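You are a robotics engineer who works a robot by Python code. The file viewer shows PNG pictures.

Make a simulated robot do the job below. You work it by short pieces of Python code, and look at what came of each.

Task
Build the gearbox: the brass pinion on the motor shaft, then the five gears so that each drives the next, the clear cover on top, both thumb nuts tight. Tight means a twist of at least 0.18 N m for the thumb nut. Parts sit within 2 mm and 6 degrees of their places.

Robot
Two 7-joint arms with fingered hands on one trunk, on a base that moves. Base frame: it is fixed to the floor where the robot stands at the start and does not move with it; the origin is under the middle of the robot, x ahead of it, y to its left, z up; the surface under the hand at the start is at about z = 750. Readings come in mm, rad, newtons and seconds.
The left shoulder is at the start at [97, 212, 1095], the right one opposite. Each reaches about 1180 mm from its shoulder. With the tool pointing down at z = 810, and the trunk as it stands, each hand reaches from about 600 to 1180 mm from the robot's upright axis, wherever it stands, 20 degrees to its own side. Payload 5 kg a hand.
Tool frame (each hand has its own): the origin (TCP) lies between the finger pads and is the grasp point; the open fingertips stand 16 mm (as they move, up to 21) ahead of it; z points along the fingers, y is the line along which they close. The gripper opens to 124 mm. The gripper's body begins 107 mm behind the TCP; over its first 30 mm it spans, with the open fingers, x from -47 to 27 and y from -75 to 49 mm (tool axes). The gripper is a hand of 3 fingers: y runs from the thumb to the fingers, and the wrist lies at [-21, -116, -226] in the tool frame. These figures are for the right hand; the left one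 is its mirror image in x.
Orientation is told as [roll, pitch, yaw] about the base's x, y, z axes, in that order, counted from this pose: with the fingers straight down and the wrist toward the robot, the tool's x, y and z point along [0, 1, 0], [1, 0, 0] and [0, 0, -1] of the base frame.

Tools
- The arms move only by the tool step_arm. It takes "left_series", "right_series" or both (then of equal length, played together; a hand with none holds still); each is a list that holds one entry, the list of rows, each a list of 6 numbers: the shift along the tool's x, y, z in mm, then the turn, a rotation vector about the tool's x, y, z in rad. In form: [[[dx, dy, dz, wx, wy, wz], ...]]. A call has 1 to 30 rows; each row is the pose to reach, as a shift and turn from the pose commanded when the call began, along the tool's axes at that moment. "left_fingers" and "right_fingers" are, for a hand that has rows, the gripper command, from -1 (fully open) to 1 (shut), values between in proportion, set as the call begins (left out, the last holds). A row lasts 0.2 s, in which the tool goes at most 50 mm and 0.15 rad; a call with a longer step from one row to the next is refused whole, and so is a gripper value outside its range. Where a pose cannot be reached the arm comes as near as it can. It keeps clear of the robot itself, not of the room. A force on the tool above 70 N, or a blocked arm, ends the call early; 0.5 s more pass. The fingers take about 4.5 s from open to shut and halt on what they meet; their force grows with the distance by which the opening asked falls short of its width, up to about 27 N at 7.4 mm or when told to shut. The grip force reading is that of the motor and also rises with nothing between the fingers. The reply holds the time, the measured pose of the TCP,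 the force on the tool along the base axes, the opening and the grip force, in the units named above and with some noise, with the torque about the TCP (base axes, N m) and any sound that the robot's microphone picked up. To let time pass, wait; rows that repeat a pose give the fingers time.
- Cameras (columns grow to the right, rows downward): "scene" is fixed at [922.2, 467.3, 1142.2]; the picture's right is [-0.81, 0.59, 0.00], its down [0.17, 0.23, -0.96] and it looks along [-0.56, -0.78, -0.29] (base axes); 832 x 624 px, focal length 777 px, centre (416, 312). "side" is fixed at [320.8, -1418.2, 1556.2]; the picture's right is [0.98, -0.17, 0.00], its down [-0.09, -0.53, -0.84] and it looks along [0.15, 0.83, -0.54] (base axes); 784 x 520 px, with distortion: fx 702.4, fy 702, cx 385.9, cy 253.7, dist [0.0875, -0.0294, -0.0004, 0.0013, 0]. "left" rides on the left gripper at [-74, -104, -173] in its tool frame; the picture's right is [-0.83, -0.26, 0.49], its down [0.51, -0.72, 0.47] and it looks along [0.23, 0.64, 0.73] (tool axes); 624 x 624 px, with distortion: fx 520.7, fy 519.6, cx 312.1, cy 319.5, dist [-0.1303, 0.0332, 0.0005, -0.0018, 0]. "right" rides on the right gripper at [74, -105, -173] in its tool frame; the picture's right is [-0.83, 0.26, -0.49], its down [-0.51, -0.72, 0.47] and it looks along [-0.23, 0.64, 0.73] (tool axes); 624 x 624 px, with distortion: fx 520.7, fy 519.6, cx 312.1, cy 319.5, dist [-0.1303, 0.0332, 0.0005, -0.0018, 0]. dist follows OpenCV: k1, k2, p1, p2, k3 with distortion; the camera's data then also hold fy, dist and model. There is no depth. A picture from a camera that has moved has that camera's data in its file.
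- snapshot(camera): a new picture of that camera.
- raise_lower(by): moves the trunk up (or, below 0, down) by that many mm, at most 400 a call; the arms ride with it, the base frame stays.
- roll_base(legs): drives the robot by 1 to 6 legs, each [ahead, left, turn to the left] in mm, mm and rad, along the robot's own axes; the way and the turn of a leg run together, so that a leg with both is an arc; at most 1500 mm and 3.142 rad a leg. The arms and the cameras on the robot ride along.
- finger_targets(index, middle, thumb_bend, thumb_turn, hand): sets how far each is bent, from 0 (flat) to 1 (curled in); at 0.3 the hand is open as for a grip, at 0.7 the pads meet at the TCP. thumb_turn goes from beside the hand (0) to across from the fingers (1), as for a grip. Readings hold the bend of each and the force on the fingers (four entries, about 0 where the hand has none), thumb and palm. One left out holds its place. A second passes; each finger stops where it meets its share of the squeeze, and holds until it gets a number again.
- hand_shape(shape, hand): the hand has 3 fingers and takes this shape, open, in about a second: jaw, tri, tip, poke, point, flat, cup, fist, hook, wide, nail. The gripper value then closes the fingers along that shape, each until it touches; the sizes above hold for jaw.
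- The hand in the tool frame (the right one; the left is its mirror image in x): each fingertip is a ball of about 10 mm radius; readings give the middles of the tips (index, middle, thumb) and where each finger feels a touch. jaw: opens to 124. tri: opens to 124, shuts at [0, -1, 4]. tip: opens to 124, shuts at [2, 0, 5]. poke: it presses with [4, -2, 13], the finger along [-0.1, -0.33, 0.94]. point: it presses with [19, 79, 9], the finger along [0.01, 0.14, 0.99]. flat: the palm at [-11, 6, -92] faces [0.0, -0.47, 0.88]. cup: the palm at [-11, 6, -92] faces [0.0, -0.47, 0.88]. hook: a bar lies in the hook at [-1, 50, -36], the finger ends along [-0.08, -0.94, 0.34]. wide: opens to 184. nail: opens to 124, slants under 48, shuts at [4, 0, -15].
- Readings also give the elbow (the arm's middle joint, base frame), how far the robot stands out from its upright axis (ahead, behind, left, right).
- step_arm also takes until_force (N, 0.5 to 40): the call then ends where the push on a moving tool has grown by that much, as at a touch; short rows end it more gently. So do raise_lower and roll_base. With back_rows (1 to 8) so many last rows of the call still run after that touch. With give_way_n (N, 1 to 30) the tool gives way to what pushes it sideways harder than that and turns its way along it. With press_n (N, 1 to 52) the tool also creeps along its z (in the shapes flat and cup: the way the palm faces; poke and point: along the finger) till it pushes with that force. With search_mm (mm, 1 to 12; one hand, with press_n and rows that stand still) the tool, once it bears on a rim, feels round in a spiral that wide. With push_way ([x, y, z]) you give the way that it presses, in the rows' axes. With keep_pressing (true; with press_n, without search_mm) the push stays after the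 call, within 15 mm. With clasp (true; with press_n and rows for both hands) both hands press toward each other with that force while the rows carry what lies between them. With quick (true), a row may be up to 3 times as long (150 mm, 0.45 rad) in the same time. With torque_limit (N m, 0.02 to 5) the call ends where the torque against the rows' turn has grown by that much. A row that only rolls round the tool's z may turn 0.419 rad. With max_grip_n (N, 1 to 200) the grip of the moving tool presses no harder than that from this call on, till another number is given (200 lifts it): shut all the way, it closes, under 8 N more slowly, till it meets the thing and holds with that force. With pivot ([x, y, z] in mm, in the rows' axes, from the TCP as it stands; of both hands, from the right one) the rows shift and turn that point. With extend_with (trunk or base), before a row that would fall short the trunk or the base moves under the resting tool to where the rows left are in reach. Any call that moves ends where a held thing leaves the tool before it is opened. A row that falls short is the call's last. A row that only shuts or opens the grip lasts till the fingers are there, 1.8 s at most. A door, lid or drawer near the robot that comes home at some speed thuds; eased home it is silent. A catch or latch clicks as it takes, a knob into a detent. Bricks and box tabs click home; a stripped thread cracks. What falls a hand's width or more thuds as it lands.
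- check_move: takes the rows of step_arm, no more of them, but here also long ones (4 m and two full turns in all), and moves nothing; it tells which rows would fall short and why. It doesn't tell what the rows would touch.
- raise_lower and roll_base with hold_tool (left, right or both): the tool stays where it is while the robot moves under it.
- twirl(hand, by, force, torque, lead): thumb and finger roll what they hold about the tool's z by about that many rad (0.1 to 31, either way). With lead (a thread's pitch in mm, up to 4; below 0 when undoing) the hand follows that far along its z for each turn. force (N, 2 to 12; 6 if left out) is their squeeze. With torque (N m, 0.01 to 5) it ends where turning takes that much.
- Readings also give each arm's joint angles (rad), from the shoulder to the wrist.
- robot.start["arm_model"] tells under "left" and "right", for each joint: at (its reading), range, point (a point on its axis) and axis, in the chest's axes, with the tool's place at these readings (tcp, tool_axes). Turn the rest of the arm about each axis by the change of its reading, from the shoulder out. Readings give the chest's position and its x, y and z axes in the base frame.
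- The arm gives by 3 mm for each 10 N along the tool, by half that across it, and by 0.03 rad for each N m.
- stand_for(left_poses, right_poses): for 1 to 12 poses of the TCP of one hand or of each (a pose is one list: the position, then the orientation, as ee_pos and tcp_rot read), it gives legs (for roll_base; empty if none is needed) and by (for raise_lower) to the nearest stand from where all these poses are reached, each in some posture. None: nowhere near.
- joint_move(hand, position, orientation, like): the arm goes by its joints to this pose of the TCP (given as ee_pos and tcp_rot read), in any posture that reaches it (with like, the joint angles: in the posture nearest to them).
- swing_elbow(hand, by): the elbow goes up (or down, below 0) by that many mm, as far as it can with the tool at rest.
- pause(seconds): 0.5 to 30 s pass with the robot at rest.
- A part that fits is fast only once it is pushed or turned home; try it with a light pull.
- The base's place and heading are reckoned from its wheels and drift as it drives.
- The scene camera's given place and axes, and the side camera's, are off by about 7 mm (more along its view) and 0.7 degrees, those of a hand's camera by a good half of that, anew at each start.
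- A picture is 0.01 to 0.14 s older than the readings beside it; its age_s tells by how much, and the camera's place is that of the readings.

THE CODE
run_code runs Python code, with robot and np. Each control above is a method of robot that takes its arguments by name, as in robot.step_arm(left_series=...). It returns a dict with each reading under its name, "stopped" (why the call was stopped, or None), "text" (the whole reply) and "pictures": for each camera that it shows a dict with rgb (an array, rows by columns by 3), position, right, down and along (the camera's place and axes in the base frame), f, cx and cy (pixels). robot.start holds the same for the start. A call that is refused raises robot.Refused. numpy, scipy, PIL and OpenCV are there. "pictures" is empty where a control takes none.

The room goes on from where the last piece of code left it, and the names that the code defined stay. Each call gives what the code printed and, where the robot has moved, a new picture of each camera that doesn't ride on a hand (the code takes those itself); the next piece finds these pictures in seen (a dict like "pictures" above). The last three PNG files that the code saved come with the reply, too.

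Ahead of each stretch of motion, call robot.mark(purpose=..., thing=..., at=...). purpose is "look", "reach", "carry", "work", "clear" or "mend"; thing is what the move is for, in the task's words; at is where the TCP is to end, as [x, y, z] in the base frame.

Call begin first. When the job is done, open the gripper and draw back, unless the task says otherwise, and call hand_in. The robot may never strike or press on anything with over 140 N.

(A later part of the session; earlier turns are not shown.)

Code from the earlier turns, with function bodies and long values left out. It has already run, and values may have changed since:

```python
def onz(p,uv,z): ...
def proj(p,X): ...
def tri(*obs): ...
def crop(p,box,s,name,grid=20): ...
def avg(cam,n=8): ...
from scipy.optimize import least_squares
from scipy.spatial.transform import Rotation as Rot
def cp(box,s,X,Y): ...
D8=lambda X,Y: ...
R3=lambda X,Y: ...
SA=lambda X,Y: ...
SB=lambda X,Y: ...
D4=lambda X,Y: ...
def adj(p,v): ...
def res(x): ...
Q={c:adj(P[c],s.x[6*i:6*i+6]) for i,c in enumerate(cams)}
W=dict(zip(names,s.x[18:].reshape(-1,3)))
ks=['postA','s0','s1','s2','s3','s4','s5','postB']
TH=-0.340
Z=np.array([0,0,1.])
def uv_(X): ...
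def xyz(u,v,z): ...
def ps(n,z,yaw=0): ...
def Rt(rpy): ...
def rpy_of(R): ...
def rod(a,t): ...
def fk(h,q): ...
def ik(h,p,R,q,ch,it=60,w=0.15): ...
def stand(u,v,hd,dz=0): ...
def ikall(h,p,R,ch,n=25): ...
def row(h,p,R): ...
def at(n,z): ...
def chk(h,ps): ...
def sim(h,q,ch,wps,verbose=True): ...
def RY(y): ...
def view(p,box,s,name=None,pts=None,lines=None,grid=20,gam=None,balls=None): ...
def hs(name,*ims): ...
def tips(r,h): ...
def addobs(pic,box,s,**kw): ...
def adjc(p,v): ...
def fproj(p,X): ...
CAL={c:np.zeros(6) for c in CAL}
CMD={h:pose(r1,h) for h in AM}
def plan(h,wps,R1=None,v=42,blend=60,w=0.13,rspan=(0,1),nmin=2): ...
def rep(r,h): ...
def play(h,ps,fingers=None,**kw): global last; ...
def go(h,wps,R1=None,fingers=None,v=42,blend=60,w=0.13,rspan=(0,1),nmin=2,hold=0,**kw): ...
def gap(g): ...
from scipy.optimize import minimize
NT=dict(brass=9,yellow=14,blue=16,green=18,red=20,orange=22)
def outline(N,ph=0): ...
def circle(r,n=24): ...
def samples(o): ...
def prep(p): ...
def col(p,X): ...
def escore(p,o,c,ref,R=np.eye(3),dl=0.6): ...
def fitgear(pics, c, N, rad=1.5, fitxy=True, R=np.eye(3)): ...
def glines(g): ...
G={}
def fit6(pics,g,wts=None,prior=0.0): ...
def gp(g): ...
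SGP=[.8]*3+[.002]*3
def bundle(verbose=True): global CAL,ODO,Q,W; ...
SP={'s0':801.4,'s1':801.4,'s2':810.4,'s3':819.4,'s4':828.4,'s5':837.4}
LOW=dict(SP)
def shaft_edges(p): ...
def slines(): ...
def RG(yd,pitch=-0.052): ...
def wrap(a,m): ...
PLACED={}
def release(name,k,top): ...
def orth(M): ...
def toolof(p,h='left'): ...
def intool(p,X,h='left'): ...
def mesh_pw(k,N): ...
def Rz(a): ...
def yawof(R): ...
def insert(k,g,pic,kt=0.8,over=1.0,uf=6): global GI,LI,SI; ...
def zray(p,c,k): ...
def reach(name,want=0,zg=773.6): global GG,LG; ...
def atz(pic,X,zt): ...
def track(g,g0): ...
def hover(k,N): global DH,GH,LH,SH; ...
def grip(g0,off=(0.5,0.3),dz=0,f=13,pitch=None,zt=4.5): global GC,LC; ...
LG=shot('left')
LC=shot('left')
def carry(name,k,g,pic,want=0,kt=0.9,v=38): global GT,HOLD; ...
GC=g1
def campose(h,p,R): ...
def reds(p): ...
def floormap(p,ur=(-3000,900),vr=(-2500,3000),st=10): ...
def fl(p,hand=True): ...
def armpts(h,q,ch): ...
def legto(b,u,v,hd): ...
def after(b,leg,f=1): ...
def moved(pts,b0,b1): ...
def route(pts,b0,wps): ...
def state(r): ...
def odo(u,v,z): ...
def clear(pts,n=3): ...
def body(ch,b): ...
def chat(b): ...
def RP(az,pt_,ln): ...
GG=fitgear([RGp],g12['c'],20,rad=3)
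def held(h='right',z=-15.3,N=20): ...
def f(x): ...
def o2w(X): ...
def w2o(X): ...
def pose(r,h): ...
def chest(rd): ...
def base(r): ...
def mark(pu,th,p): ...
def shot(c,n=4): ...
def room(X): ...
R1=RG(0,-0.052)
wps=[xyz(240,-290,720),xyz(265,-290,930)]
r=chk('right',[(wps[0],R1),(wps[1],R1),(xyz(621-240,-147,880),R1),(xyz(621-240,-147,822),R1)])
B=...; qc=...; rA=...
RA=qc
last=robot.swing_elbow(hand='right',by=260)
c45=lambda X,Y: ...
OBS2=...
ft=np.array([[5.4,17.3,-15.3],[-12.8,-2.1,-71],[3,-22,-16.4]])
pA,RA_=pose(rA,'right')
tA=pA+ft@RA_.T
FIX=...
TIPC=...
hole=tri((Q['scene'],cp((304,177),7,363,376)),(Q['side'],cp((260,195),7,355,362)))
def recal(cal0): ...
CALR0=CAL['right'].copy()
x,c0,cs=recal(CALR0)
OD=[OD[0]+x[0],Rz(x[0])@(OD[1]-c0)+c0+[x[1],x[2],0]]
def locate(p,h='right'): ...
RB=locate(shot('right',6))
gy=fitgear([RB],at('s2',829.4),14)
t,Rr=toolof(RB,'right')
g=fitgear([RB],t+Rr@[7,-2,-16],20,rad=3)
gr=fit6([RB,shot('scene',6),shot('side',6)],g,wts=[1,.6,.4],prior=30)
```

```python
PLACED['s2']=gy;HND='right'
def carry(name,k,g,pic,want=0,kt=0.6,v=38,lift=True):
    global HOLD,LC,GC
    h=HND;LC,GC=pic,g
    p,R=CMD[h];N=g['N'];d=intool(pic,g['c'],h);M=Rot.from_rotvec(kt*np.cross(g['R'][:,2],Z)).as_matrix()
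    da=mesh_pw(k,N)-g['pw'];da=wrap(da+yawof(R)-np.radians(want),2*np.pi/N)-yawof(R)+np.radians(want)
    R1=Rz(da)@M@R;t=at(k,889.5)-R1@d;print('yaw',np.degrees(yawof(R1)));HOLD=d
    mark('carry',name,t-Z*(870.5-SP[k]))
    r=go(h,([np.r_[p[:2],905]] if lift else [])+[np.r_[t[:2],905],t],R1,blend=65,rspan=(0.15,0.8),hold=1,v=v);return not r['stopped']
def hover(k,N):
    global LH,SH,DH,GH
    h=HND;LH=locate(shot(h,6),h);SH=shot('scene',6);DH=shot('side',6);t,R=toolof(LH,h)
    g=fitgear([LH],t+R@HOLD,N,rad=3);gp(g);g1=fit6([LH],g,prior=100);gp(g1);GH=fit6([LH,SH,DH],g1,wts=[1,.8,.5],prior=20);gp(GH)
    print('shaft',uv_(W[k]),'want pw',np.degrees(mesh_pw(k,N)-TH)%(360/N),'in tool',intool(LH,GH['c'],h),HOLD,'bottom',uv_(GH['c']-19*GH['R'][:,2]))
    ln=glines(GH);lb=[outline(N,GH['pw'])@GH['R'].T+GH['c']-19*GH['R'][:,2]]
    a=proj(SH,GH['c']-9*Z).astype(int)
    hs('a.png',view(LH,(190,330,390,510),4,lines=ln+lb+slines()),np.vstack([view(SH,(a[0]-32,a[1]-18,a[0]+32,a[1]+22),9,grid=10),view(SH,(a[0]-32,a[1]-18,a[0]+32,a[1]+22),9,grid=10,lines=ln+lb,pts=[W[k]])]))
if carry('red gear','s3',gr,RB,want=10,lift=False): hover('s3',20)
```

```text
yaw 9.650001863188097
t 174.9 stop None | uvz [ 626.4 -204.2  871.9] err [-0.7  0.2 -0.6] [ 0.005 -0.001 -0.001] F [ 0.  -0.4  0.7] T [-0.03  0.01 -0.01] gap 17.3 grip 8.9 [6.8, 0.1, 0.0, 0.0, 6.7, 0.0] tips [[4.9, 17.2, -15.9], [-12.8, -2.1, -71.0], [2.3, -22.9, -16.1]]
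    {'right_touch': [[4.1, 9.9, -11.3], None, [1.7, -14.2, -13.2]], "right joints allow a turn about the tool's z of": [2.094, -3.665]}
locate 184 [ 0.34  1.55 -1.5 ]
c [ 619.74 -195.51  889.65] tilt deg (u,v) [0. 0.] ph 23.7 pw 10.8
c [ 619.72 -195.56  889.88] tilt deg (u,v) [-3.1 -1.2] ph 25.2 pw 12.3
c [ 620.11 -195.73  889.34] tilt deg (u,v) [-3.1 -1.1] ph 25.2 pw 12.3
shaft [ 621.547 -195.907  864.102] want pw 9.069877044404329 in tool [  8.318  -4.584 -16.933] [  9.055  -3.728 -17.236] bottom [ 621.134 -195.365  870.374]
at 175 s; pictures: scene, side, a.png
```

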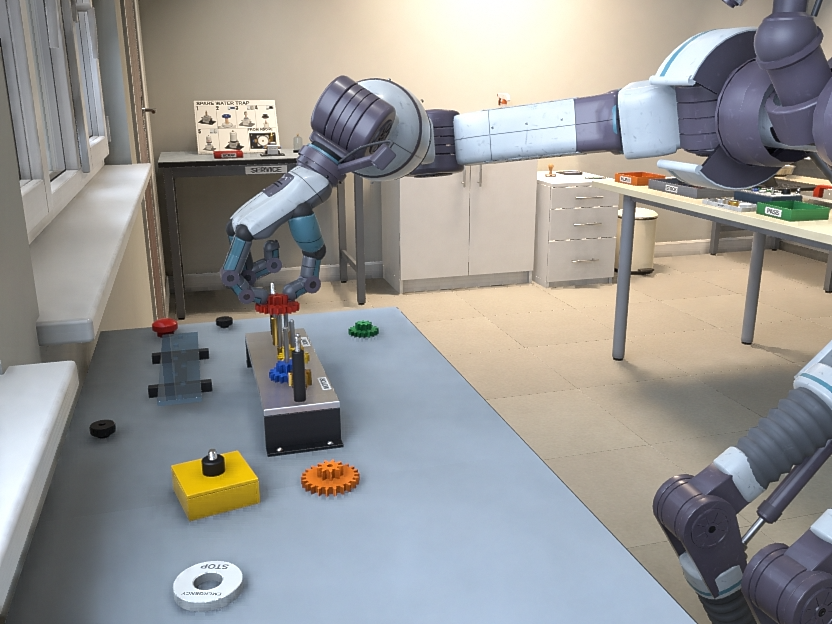

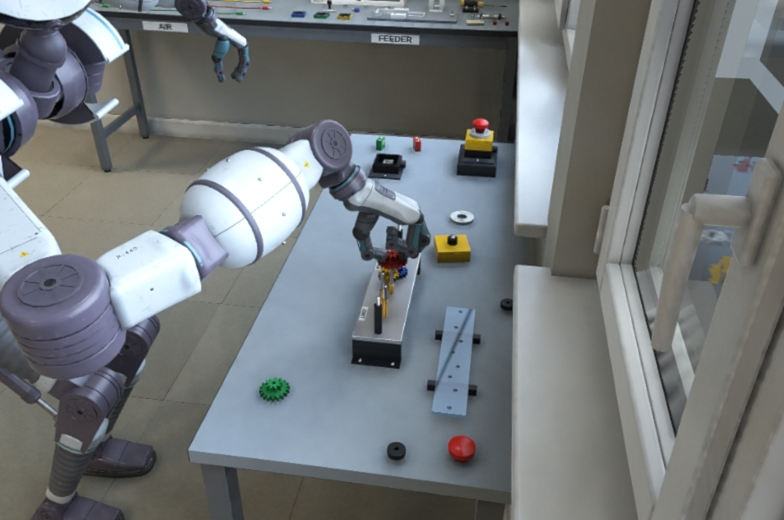

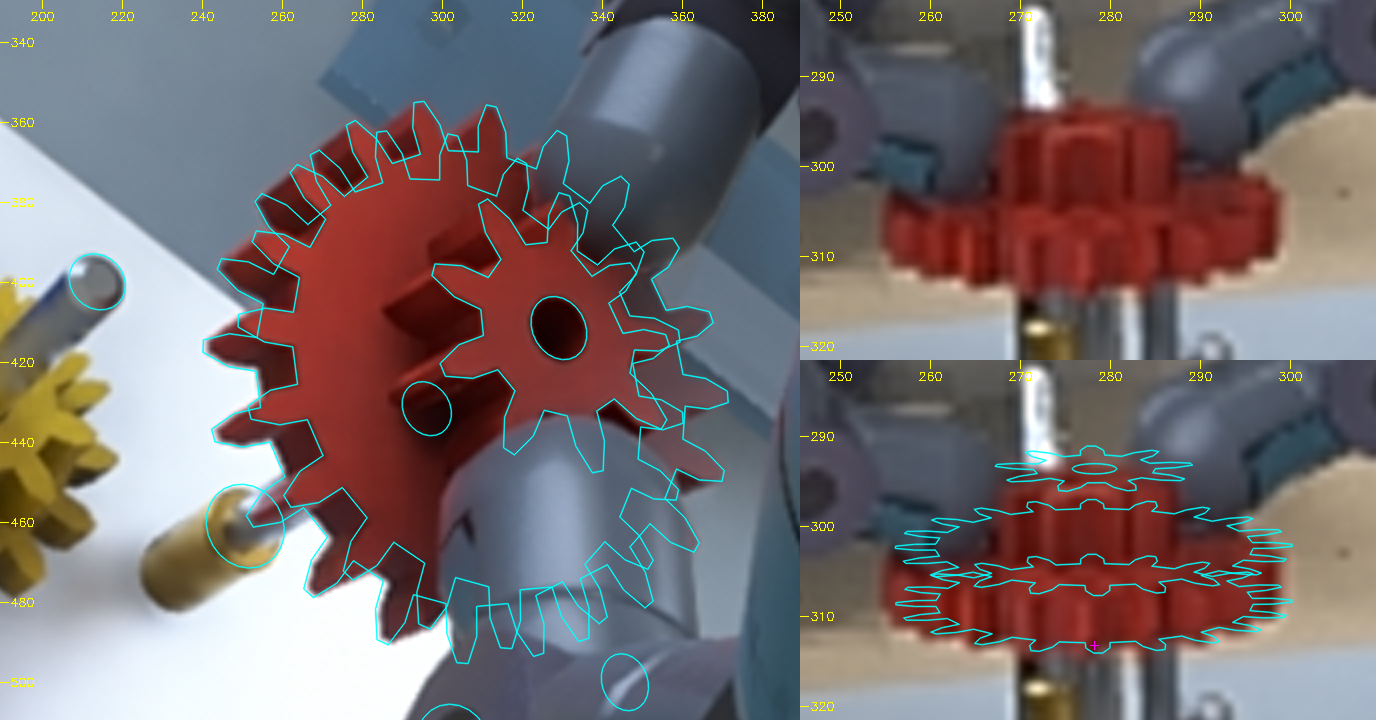

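```python
def insert(k,g,pic,kt=0.8,over=0.6,uf=6):
    global LI,SI,GI
    h=HND;p,R=CMD[h];t,_=toolof(pic,h);N=g['N'];ax=g['R'][:,2]
    da=wrap(mesh_pw(k,N)-g['pw'],2*np.pi/N);M=Rz(da)@Rot.from_rotvec(kt*np.cross(ax,Z)).as_matrix()
    b=g['c']-19*ax;t1=at(k,b[2])-M@(b-t);p1=p+(t1-t);R1=M@R;print('shift',uv_(t1-t).round(1),'da',np.degrees(da))
    hh=b[2]-864.1;tot=b[2]-SP[k]+over
    ds=[hh*.2,hh*.55,hh*.9,hh+1.5,hh+4]+list(np.arange(hh+8,tot-3,4.8))+[tot-1.8,tot]
    play(h,[(p1-Z*d,R1) for d in ds],until_force=uf)
    if last['stopped']: CMD[h]=(CMD[h][0],R1)
    LOW[k]=SP[k]+20;LI=locate(shot(h),h);SI=shot('scene');t,Rr=toolof(LI,h)
    c=t+Rr@intool(pic,g['c'],h);GI=fitgear([LI],at(k,c[2]),N);gp(GI);print('seat',SP[k]+19,'by ray',zray(LI,GI['c'],k),'want pw',np.degrees(mesh_pw(k,N)-TH)%(360/N))
    a=proj(SI,at(k,SP[k]+15)).astype(int)
    hs('a.png',view(LI,(190,330,390,510),4,lines=glines(GI)),view(SI,(a[0]-40,a[1]-50,a[0]+40,a[1]+30),9,grid=10))
def mkg(g,c,tilt,pw):
    return dict(g,c=xyz(*c),R=Rot.from_rotvec(np.cross(Z,xyz(*np.radians(tilt),1))).as_matrix(),pw=np.radians(pw)+TH)
insert('s3',mkg(GH,(621.8,-196.3,887.9),(-2,-1),11.8),LH,kt=0.7)
```

```text
shift [-1.2 -0.1 -0. ] da -2.7301229555956703
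t 178.2 stop None | uvz [ 625.3 -203.8  823.7] err [-0.6  0.7  1.3] [ 0.004 -0.007 -0.003] F [-0.6 -0.4  2.9] T [ 0.04 -0.03  0.03] gap 17.3 grip 9.0 [7.5, 0.0, 0.0, 0.1, 7.8, 0.0] tips [[5.9, 16.6, -15.4], [-12.8, -2.1, -71.0], [3.3, -22.2, -16.7]]
    {'right_touch': [[5.7, 10.4, -13.3], None, [4.9, -15.1, -13.6]], "right joints allow a turn about the tool's z of": [2.094, -3.665]}
locate 138 [1.6  0.97 0.55]
c [ 620.85 -195.39  839.38] tilt deg (u,v) [0. 0.] ph 19.4 pw 7.0
seat 838.4 by ray (np.float64(838.3), np.float64(0.1)) want pw 9.069877044404329
at 178 s; pictures: scene, side, a.png
```

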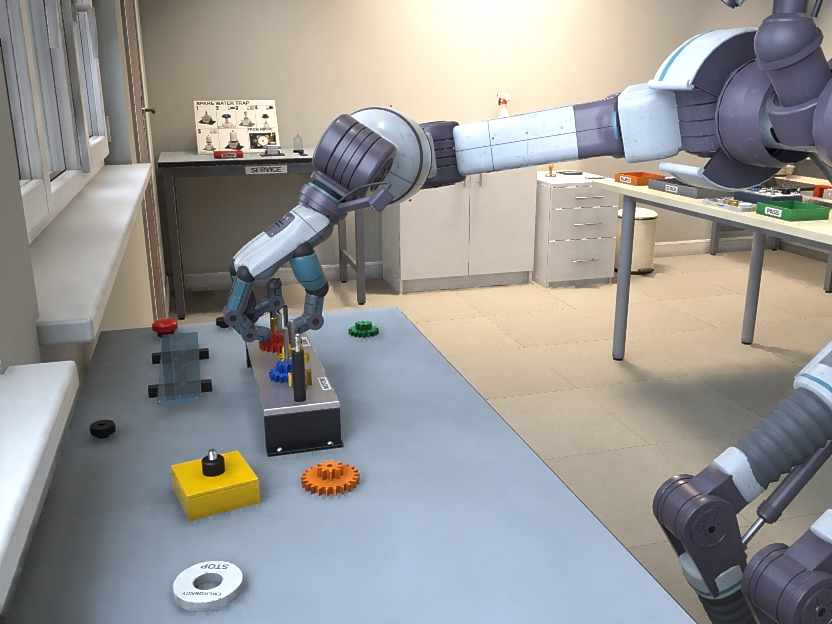

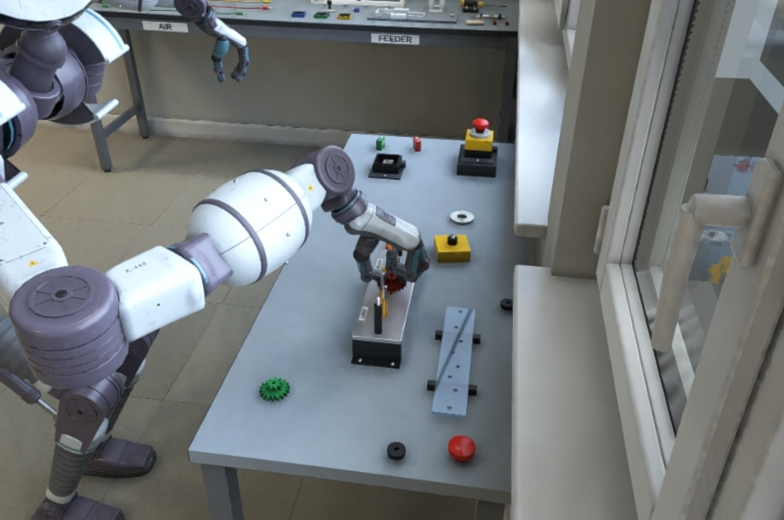

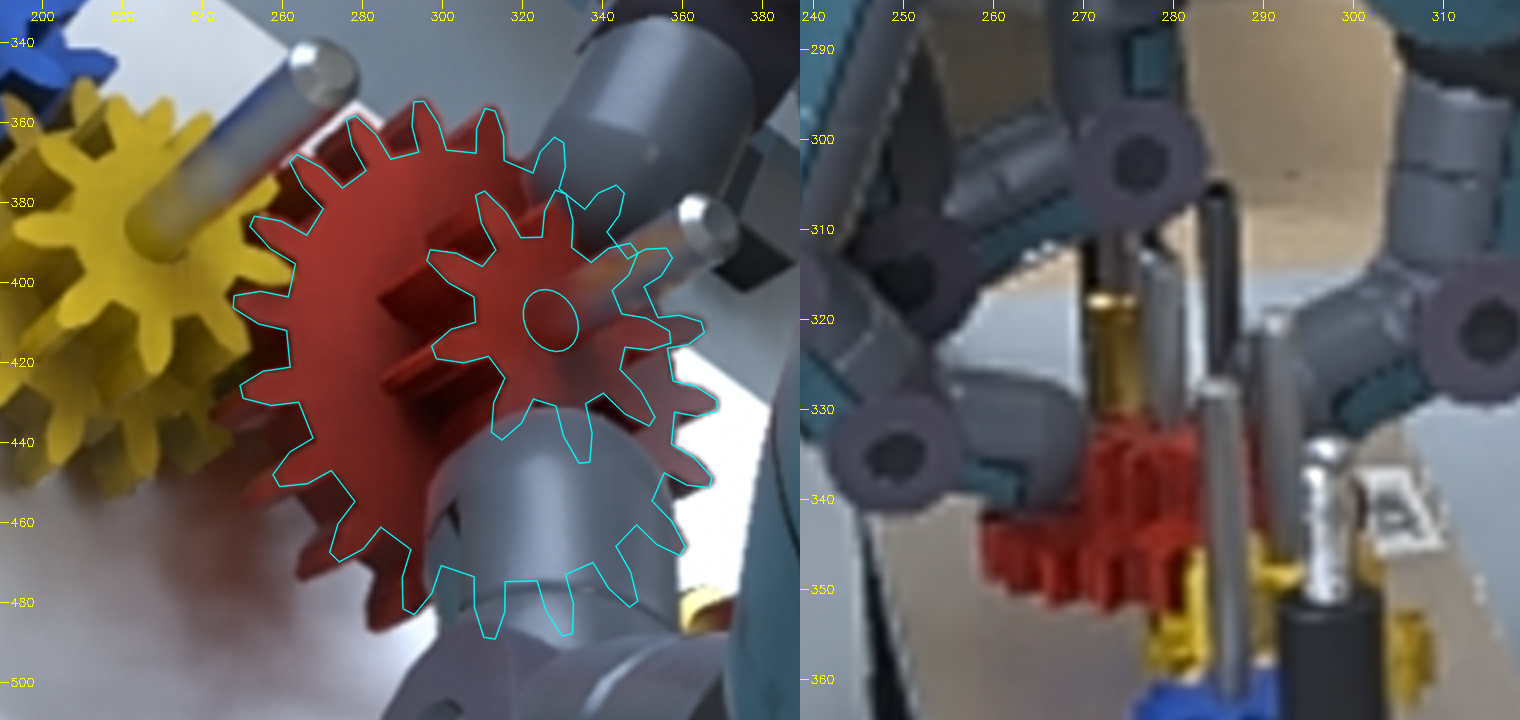

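```python
def release(name,k,top):
    h=HND;p,R=CMD[h];mark('clear',name,p+Z*70)
    play(h,[(p+Z*0.8,R)],fingers=gap(33))
    LOW[k]=top+1;q=locate(shot(h),h);g=fitgear([q],at(k,top),NT[name.split()[0]],rad=0.75);gp(g);print('shaft',uv_(W[k]),zray(q,g['c'],k));PLACED[k]=g;return q,g
NOFF=np.array([7.5,-2.0,0])
def reach2(name,g,want=0):
    global LG,GG
    h=HND;yaw=want+wrap(np.degrees(g['ph']-TH)-11-want,40);R=RG(yaw,-0.04);print('yaw',yaw)
    pg=np.r_[(g['c']-R@NOFF)[:2],771];mark('reach',name,pg-Z*17);p=CMD[h][0]
    go(h,[np.r_[p[:2],915],np.r_[pg[:2],895],pg],R,blend=45,rspan=(0.25,0.8),hold=1)
    LG=shot(h,6);GG=fitgear([LG],g['c'],g['N'],rad=3.75);gp(GG);print('in tool',intool(LG,GG['c'],h),'pose',uv_(toolof(LG,h)[0]))
    return view(LG,(200,330,400,520),4,lines=glines(GG))
q,g=release('red gear','s3',838.4)
Sn=shot('scene',10);Dn=shot('side',10);G['green']=fitgear([Sn,Dn],at('green',769.7),18);gp(G['green']);gp(fitgear([Dn],at('green',769.7),18))
if not last['stopped']: hs('a.png',view(q,(200,330,400,520),4,lines=glines(g)[:2]),reach2('green gear',G['green']))
```

```text
t 179.7 stop None | uvz [ 624.9 -205.   821. ] err [-1.1 -0.5 -2.2] [ 0.004 -0.006 -0.003] F [ 0.7 -0.4 -0.8] T [ 0.   -0.01 -0.02] gap 38.5 grip 7.8 [0.7, 0.0, 0.1, 0.0, 0.1, 0.1] tips [[4.3, 29.8, -15.0], [-13.6, -5.4, -56.6], [3.0, -29.7, -16.8]]
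    {'right_touch': [[2.5, 22.9, -6.3], None, None], "right joints allow a turn about the tool's z of": [2.094, -3.665]}
locate 140 [ 0.13  1.72 -0.08]
c [ 620.79 -196.19  838.4 ] tilt deg (u,v) [0. 0.] ph 19.1 pw 5.3
shaft [ 621.547 -195.907  864.102] (np.float64(837.7), np.float64(0.6))
c [ 464.69 -425.6   769.7 ] tilt deg (u,v) [0. 0.] ph 19.1 pw 0.5
c [ 464.61 -426.58  769.7 ] tilt deg (u,v) [0. 0.] ph 19.5 pw 0.5
yaw 8.104983857117745
t 180.8 stop stopped in row 3 (right hand): the held thing left the tool; the commanded pose is now the measured one | uvz [ 622.3 -208.5  876.7] err [0. 0. 0.] [0. 0. 0.] F [ 0.  -0.1 -0.3] T [ 0.   -0.01 -0.02] gap 32.1 grip 0.0 [0.0, 0.0, 0.0, 0.0, 0.1, 0.0] tips [[4.5, 26.1, -14.3], [-13.7, -4.6, -57.7], [2.4, -27.7, -16.2]]
    {"right joints allow a turn about the tool's z of": [2.094, -3.665], 'stopped in row 3 (right hand)': 'the held thing left the tool; the commanded pose is now the measured one'}
c [ 472.53 -420.58  769.7 ] tilt deg (u,v) [0. 0.] ph 2.9 pw 16.8
in tool [-191.251 -173.024  114.502] pose [ 621.609 -207.357  878.961]
at 181 s; pictures: scene, side, a.png
```

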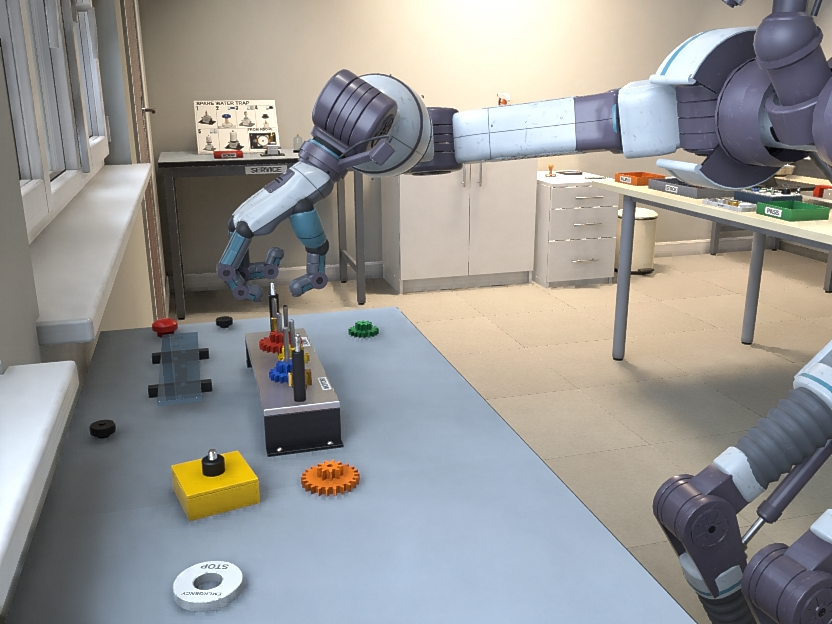

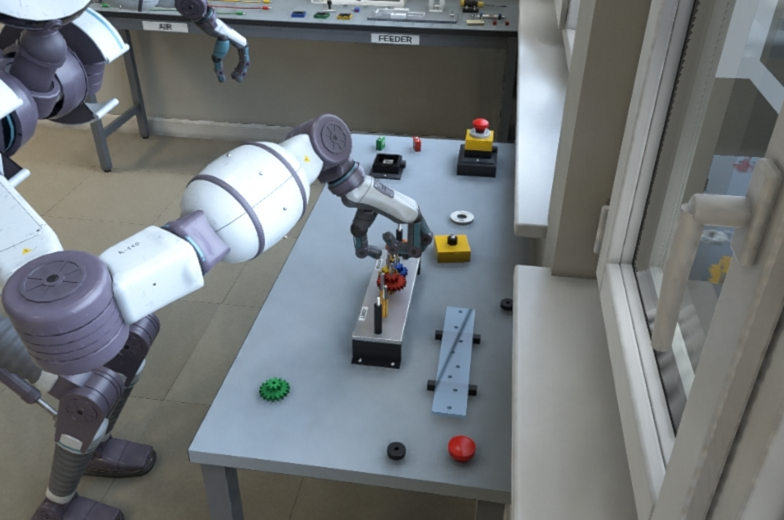

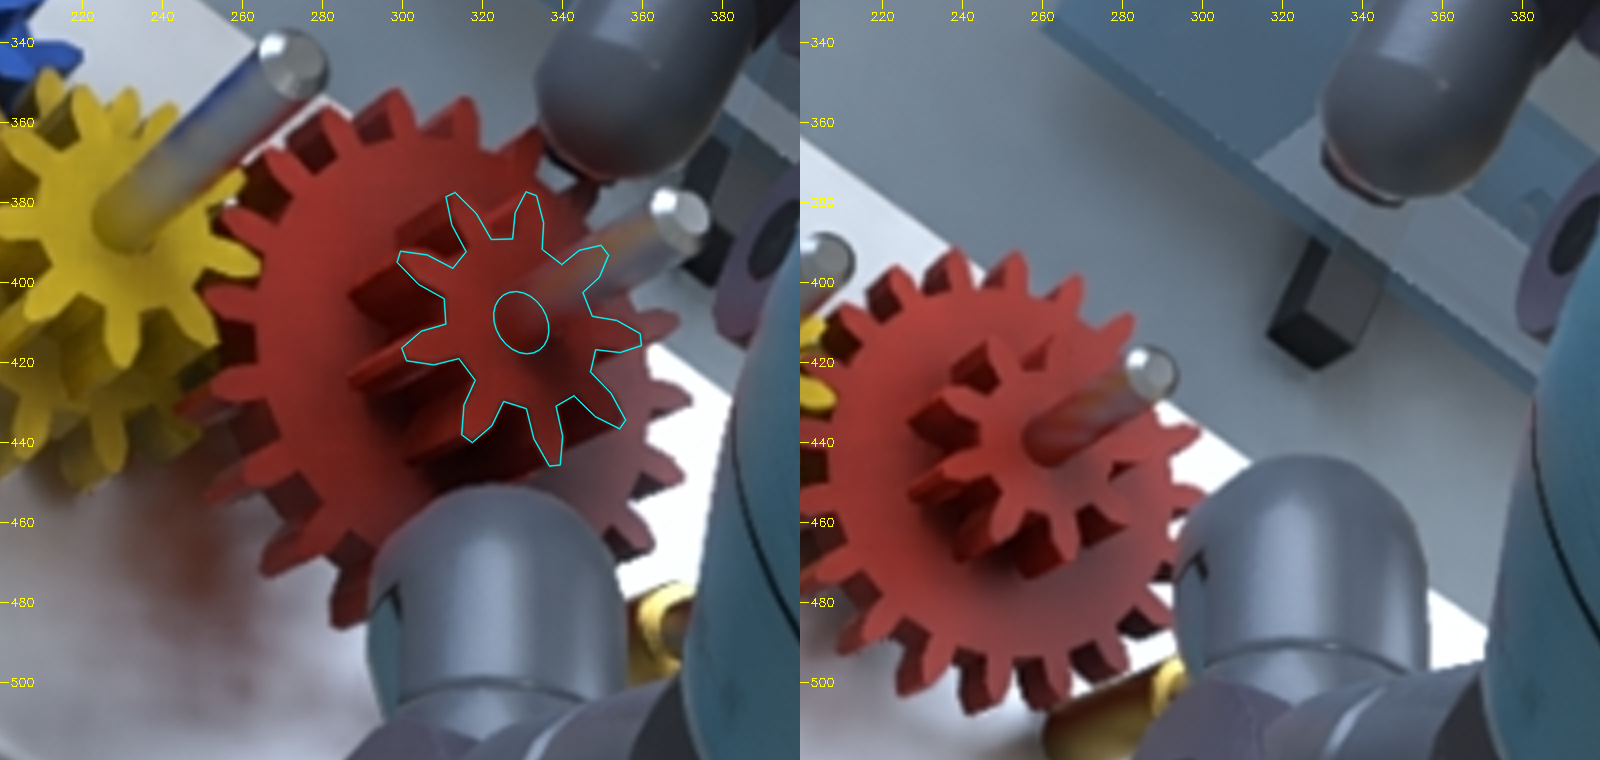

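```python
q=locate(shot('right',6));g=fitgear([q],at('s3',838.4),20);gp(g);print(zray(q,g['c'],'s3'));PLACED['s3']=g
CMD['right']=((CMD['right'][0]+2*toolof(q,'right')[0])/3,CMD['right'][1])
hs('a.png',reach2('green gear',G['green']));state_=clear(armpts('right',last['right_joint angles'],chest(last)));print(state_)
```

```text
locate 184 [ 0.7   0.39 -2.53]
c [ 620.47 -195.55  838.4 ] tilt deg (u,v) [0. 0.] ph 19.9 pw 7.7
(np.float64(836.5), np.float64(0.2))
yaw 8.104983857117745
t 184.0 stop None | uvz [ 464.4 -433.7  772.3] err [-3.3 -1.   1.3] [-0.001  0.003  0.006] F [ 0.4 -0.4 -0.4] T [ 0.02 -0.   -0.02] gap 32.2 grip 0.1 [0.1, 0.0, 0.0, 0.0, 0.0, 0.0] tips [[4.1, 27.1, -13.9], [-13.7, -4.6, -57.7], [2.4, -27.7, -16.2]]
    {"right joints allow a turn about the tool's z of": [2.094, -3.84]}
c [ 464.3  -427.31  769.7 ] tilt deg (u,v) [0. 0.] ph 20.4 pw 20.0
in tool [ 7.657 -0.508  3.75 ] pose [ 465.771 -434.821  773.483]
[(90, 'table', 'rpalm'), (94, 'gearbox', 'rpalm'), (118, 'tlegR', 'rpalm')]
at 184 s; pictures: scene, side, a.png
```

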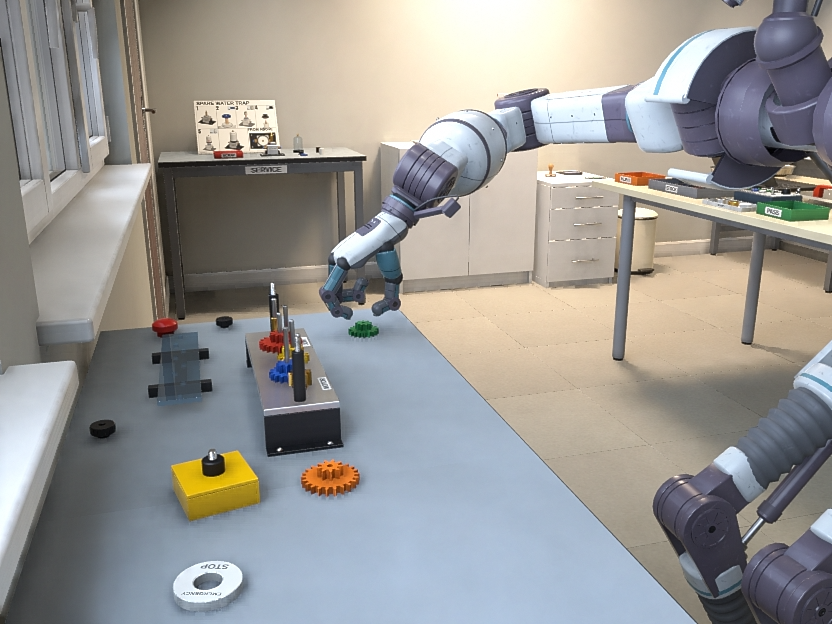

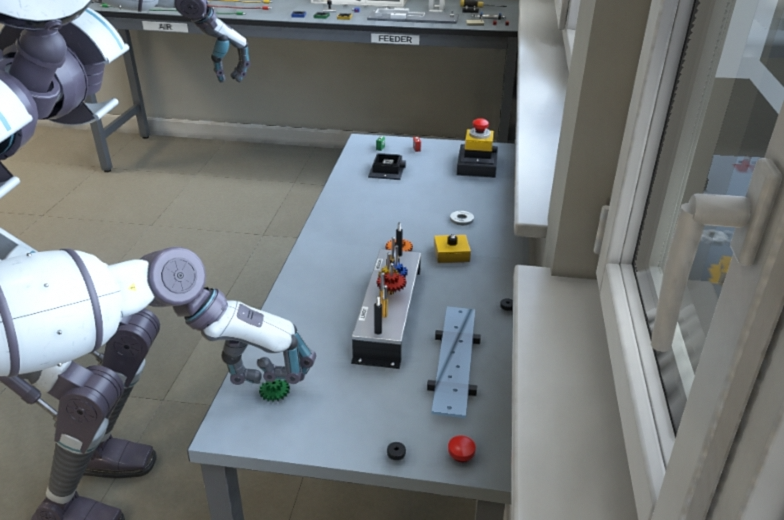

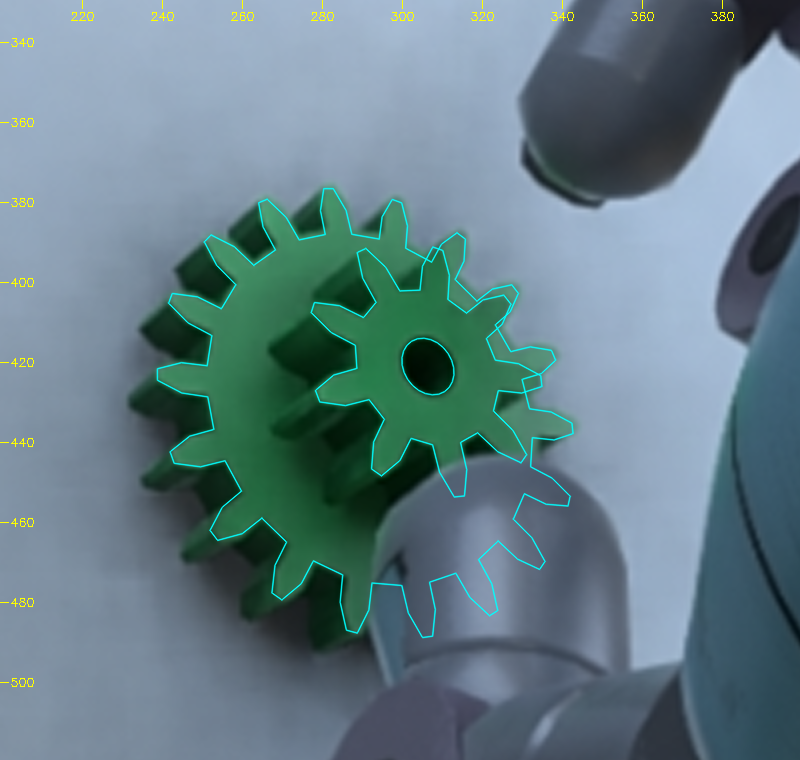

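```python
def grip2():
    h=HND;d=intool(LG,GG['c'],h);p,R=CMD[h];p1=p+R@np.array([d[0]-7.7,d[1]+2.0,0])*[1,1,0];dz=d[2]+15.5
    play(h,[(p1-Z*a,R) for a in [3,7,dz-8,dz-5,dz-3,dz-1.8,dz-.8,dz+.2,dz+1.2,dz+2.2,dz+3.2,dz+4]],until_force=2.5)
    if not last['stopped'] and last[h+'_wrist_force'][2]<1.5: return None
    p,R=CMD[h];p=np.r_[p1[:2],p[2]];CMD[h]=(p,R)
    play(h,[(p+Z*0.2,R)]*4+[(p-Z*0.6,R)]*3,fingers=1,max_grip_n=9)
    play(h,[(p+Z*a,R) for a in [0.5,3,8,16]])
    q,g=held(h,-16,GG['N']);hs('a.png',view(q,(200,330,400,520),4,lines=glines(g)));return q,g
res_=grip2()
```

```text
t 186.5 stop stopped in row 10 (right hand): the force on the tool changed by as much as was asked; the commanded pose now lies on the row's line, as far along as the tool got | uvz [ 469.7 -433.   752.3] err [0. 0. 0.] [-0.     0.002  0.006] F [0.1 0.  0.2] T [ 0.02 -0.    0.01] gap 33.3 grip 0.2 [0.1, 0.0, 0.1, 0.0, 0.6, 0.0] tips [[4.1, 27.1, -13.9], [-13.7, -4.6, -57.7], [2.8, -27.2, -16.6]]
    {'right_touch': [None, None, [1.2, -27.2, -5.6]], "right joints allow a turn about the tool's z of": [2.094, -3.84], 'stopped in row 10 (right hand)': "the force on the tool changed by as much as was asked; the commanded pose now lies on the row's line, as far along as the tool got"}
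t 188.7 stop None | uvz [ 468.7 -432.8  752.3] err [-0.5 -0.2  0.6] [0.001 0.001 0.004] F [ 0.2 -0.5  1. ] T [-0.    0.01  0.02] gap 17.5 grip 9.2 [8.1, 0.0, 0.0, 0.0, 7.3, 0.1] tips [[5.3, 17.6, -15.1], [-12.8, -4.3, -70.8], [2.9, -21.9, -17.4]]
    {'left_mean force': [0.08, 0.36, -0.33], 'right_mean force': [0.19, 0.63, 1.79], 'right_touch': [[4.8, 10.9, -11.9], None, [5.6, -13.5, -10.6]], "right joints allow a turn about the tool's z of": [2.094, -3.84]}
t 189.9 stop None | uvz [ 469.8 -432.1  769. ] err [0.6 0.5 0.7] [0.001 0.001 0.006] F [-0.8 -0.3 -0.8] T [0.03 0.01 0.  ] gap 17.3 grip 8.8 [7.7, 0.1, 0.1, 0.0, 7.3, 0.1] tips [[5.3, 17.6, -15.1], [-12.8, -4.3, -70.8], [2.9, -21.9, -17.4]]
    {'right_touch': [[5.6, 11.6, -11.8], None, [5.8, -14.1, -11.4]], "right joints allow a turn about the tool's z of": [2.094, -3.84]}
c [ 463.51 -423.94  786.24] tilt deg (u,v) [-1.3 -0.3] ph 20.0 pw 0.9
in tool [  8.284  -3.302 -16.105]
at 190 s; pictures: scene, side, a.png
```

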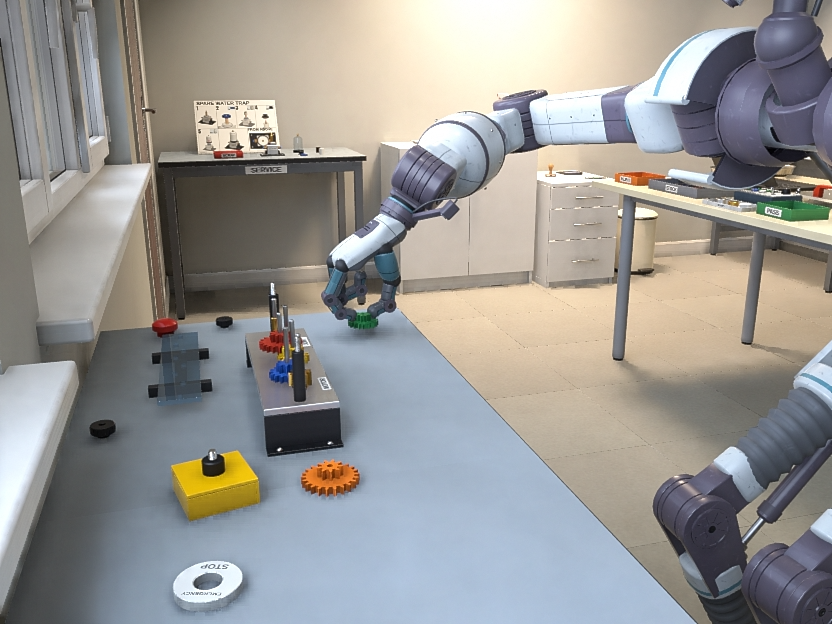

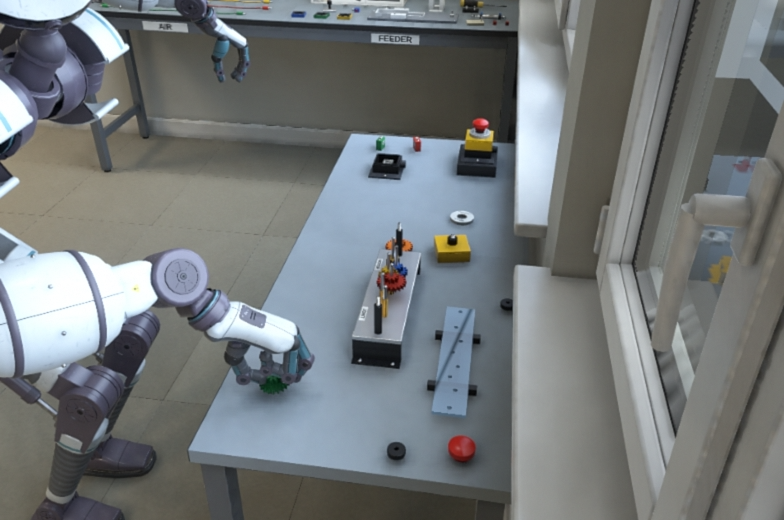

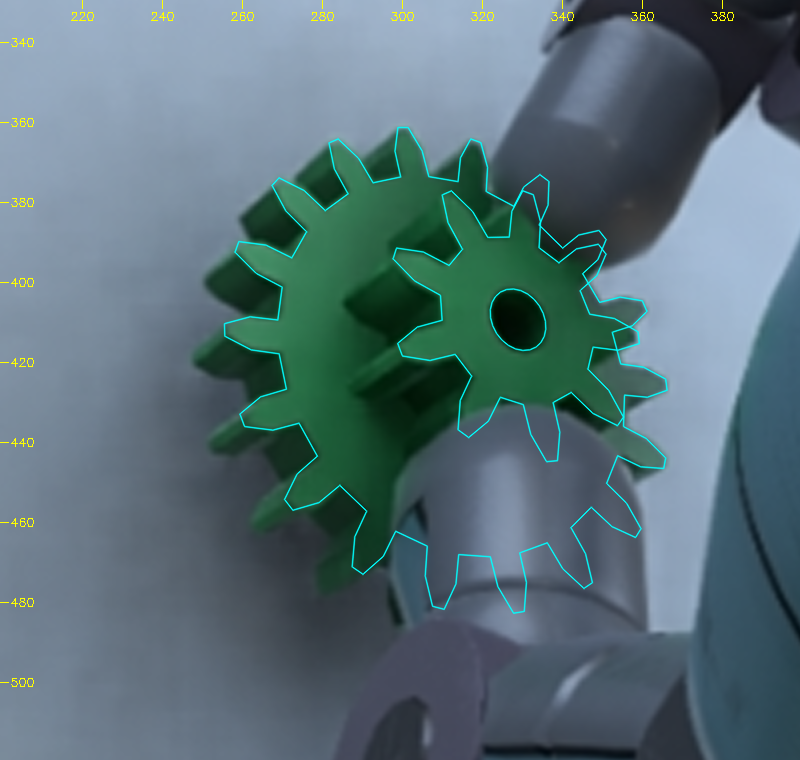

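```python
if carry('green gear','s4',res_[1],res_[0],want=12,kt=0.3): hover('s4',18)
```

```text
yaw 2.120434006875733
t 192.9 stop None | uvz [ 614.2 -232.9  871.5] err [ 0.1  3.  -2. ] [-0.005 -0.     0.005] F [-1.4 -0.8 -0.6] T [-0.04  0.04 -0.03] gap 17.3 grip 8.5 [7.5, 0.1, 0.1, 0.0, 7.3, 0.1] tips [[5.3, 17.6, -15.1], [-12.8, -4.3, -70.8], [2.9, -21.9, -17.4]]
    {'right_touch': [[4.1, 11.7, -12.1], None, [5.4, -14.5, -11.5]], "right joints allow a turn about the tool's z of": [1.92, -3.84]}
locate 204 [ 1.01  1.49 -0.62]
c [ 609.62 -225.09  888.37] tilt deg (u,v) [0. 0.] ph 14.2 pw 14.6
c [ 609.53 -225.02  888.58] tilt deg (u,v) [-1.6  0.5] ph 14.2 pw 14.6
c [ 610.49 -225.55  887.2 ] tilt deg (u,v) [-1.7  0.7] ph 14.2 pw 14.6
shaft [ 609.911 -227.7    864.103] want pw 14.894079079867794 in tool [  7.851  -2.592 -14.913] [  8.284  -3.302 -16.105] bottom [ 611.045 -225.792  868.212]
at 193 s; pictures: scene, side, a.png
```

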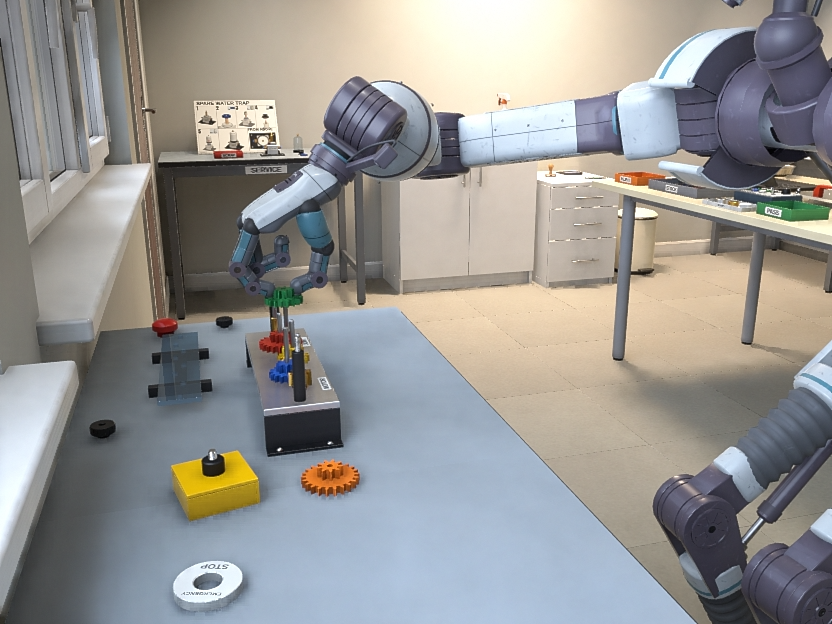

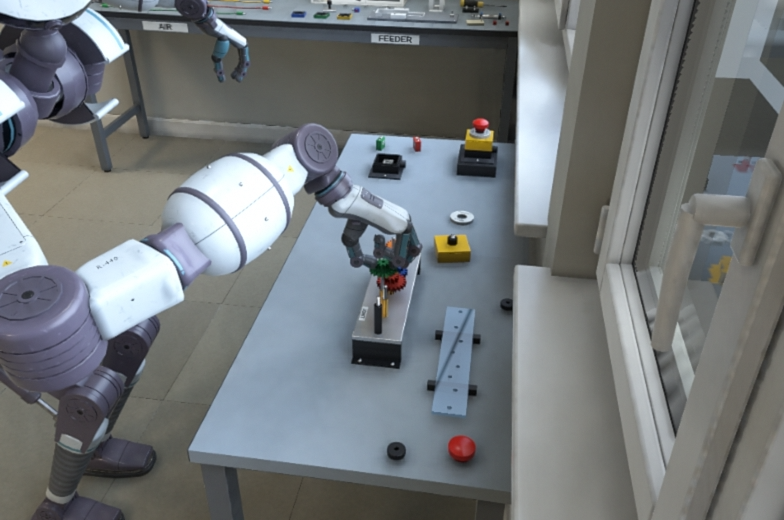

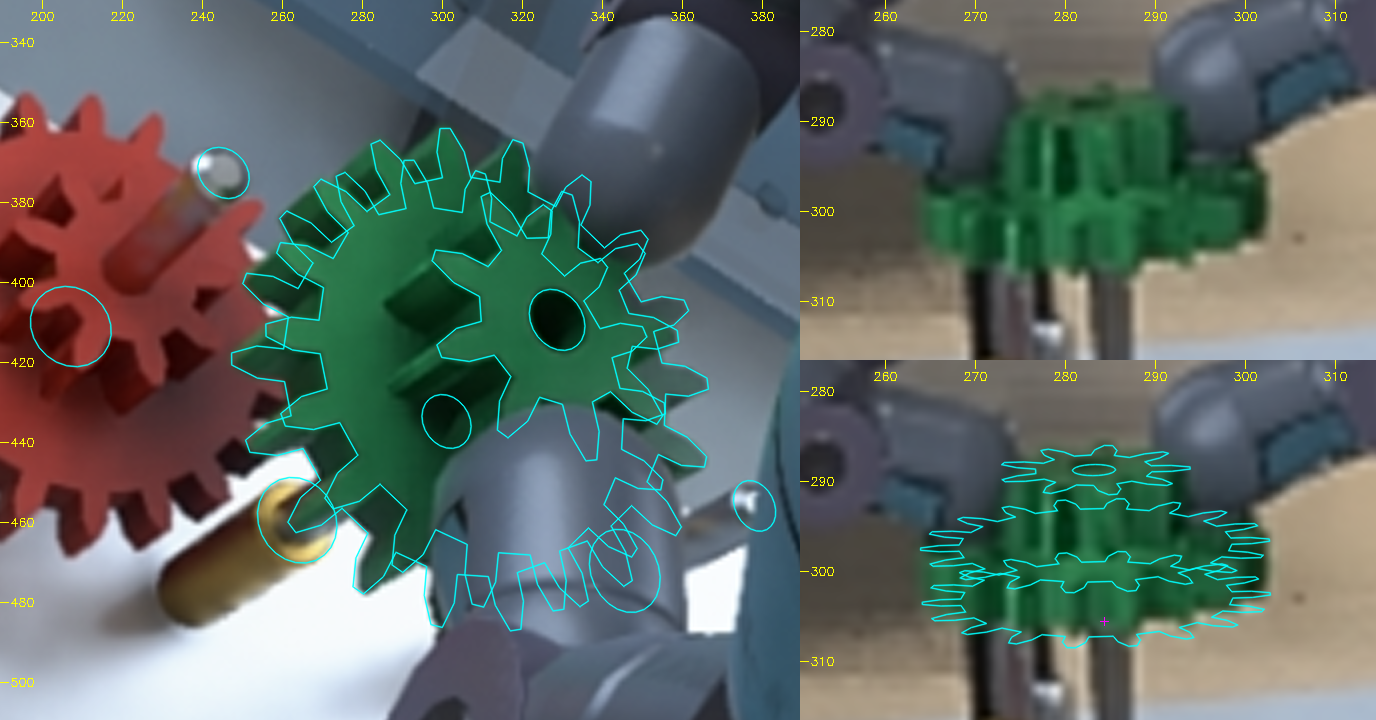

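```python
insert('s4',mkg(GH,(610.7,-225.7,888.1),(-0.6,0.4),14.6),LH,kt=0.5)
```

```text
shift [-0.9 -1.9 -0. ] da 0.29407907986779525
t 194.8 stop stopped in row 7 (right hand): the force on the tool changed by as much as was asked; the commanded pose now lies on the row's line, as far along as the tool got | uvz [ 613.  -238.7  867. ] err [0. 0. 0.] [0. 0. 0.] F [ 0.2  0.8 -0.4] T [ 0.   -0.01 -0.03] gap 17.2 grip 8.9 [7.4, 0.0, 0.1, 0.1, 7.3, 0.0] tips [[5.3, 17.6, -15.1], [-12.8, -4.3, -70.8], [2.9, -21.9, -17.4]]
    {'right_touch': [[4.9, 10.3, -13.0], None, [6.1, -15.0, -11.4]], "right joints allow a turn about the tool's z of": [2.269, -3.84], 'stopped in row 7 (right hand)': "the force on the tool changed by as much as was asked; the commanded pose now lies on the row's line, as far along as the tool got"}
locate 210 [ 1.37  0.6  -0.85]
c [ 609.71 -230.3   882.28] tilt deg (u,v) [0. 0.] ph 12.8 pw 12.4
seat 847.4 by ray (np.float64(883.7), np.float64(2.3)) want pw 14.894079079867794
at 195 s; pictures: scene, side, a.png
```

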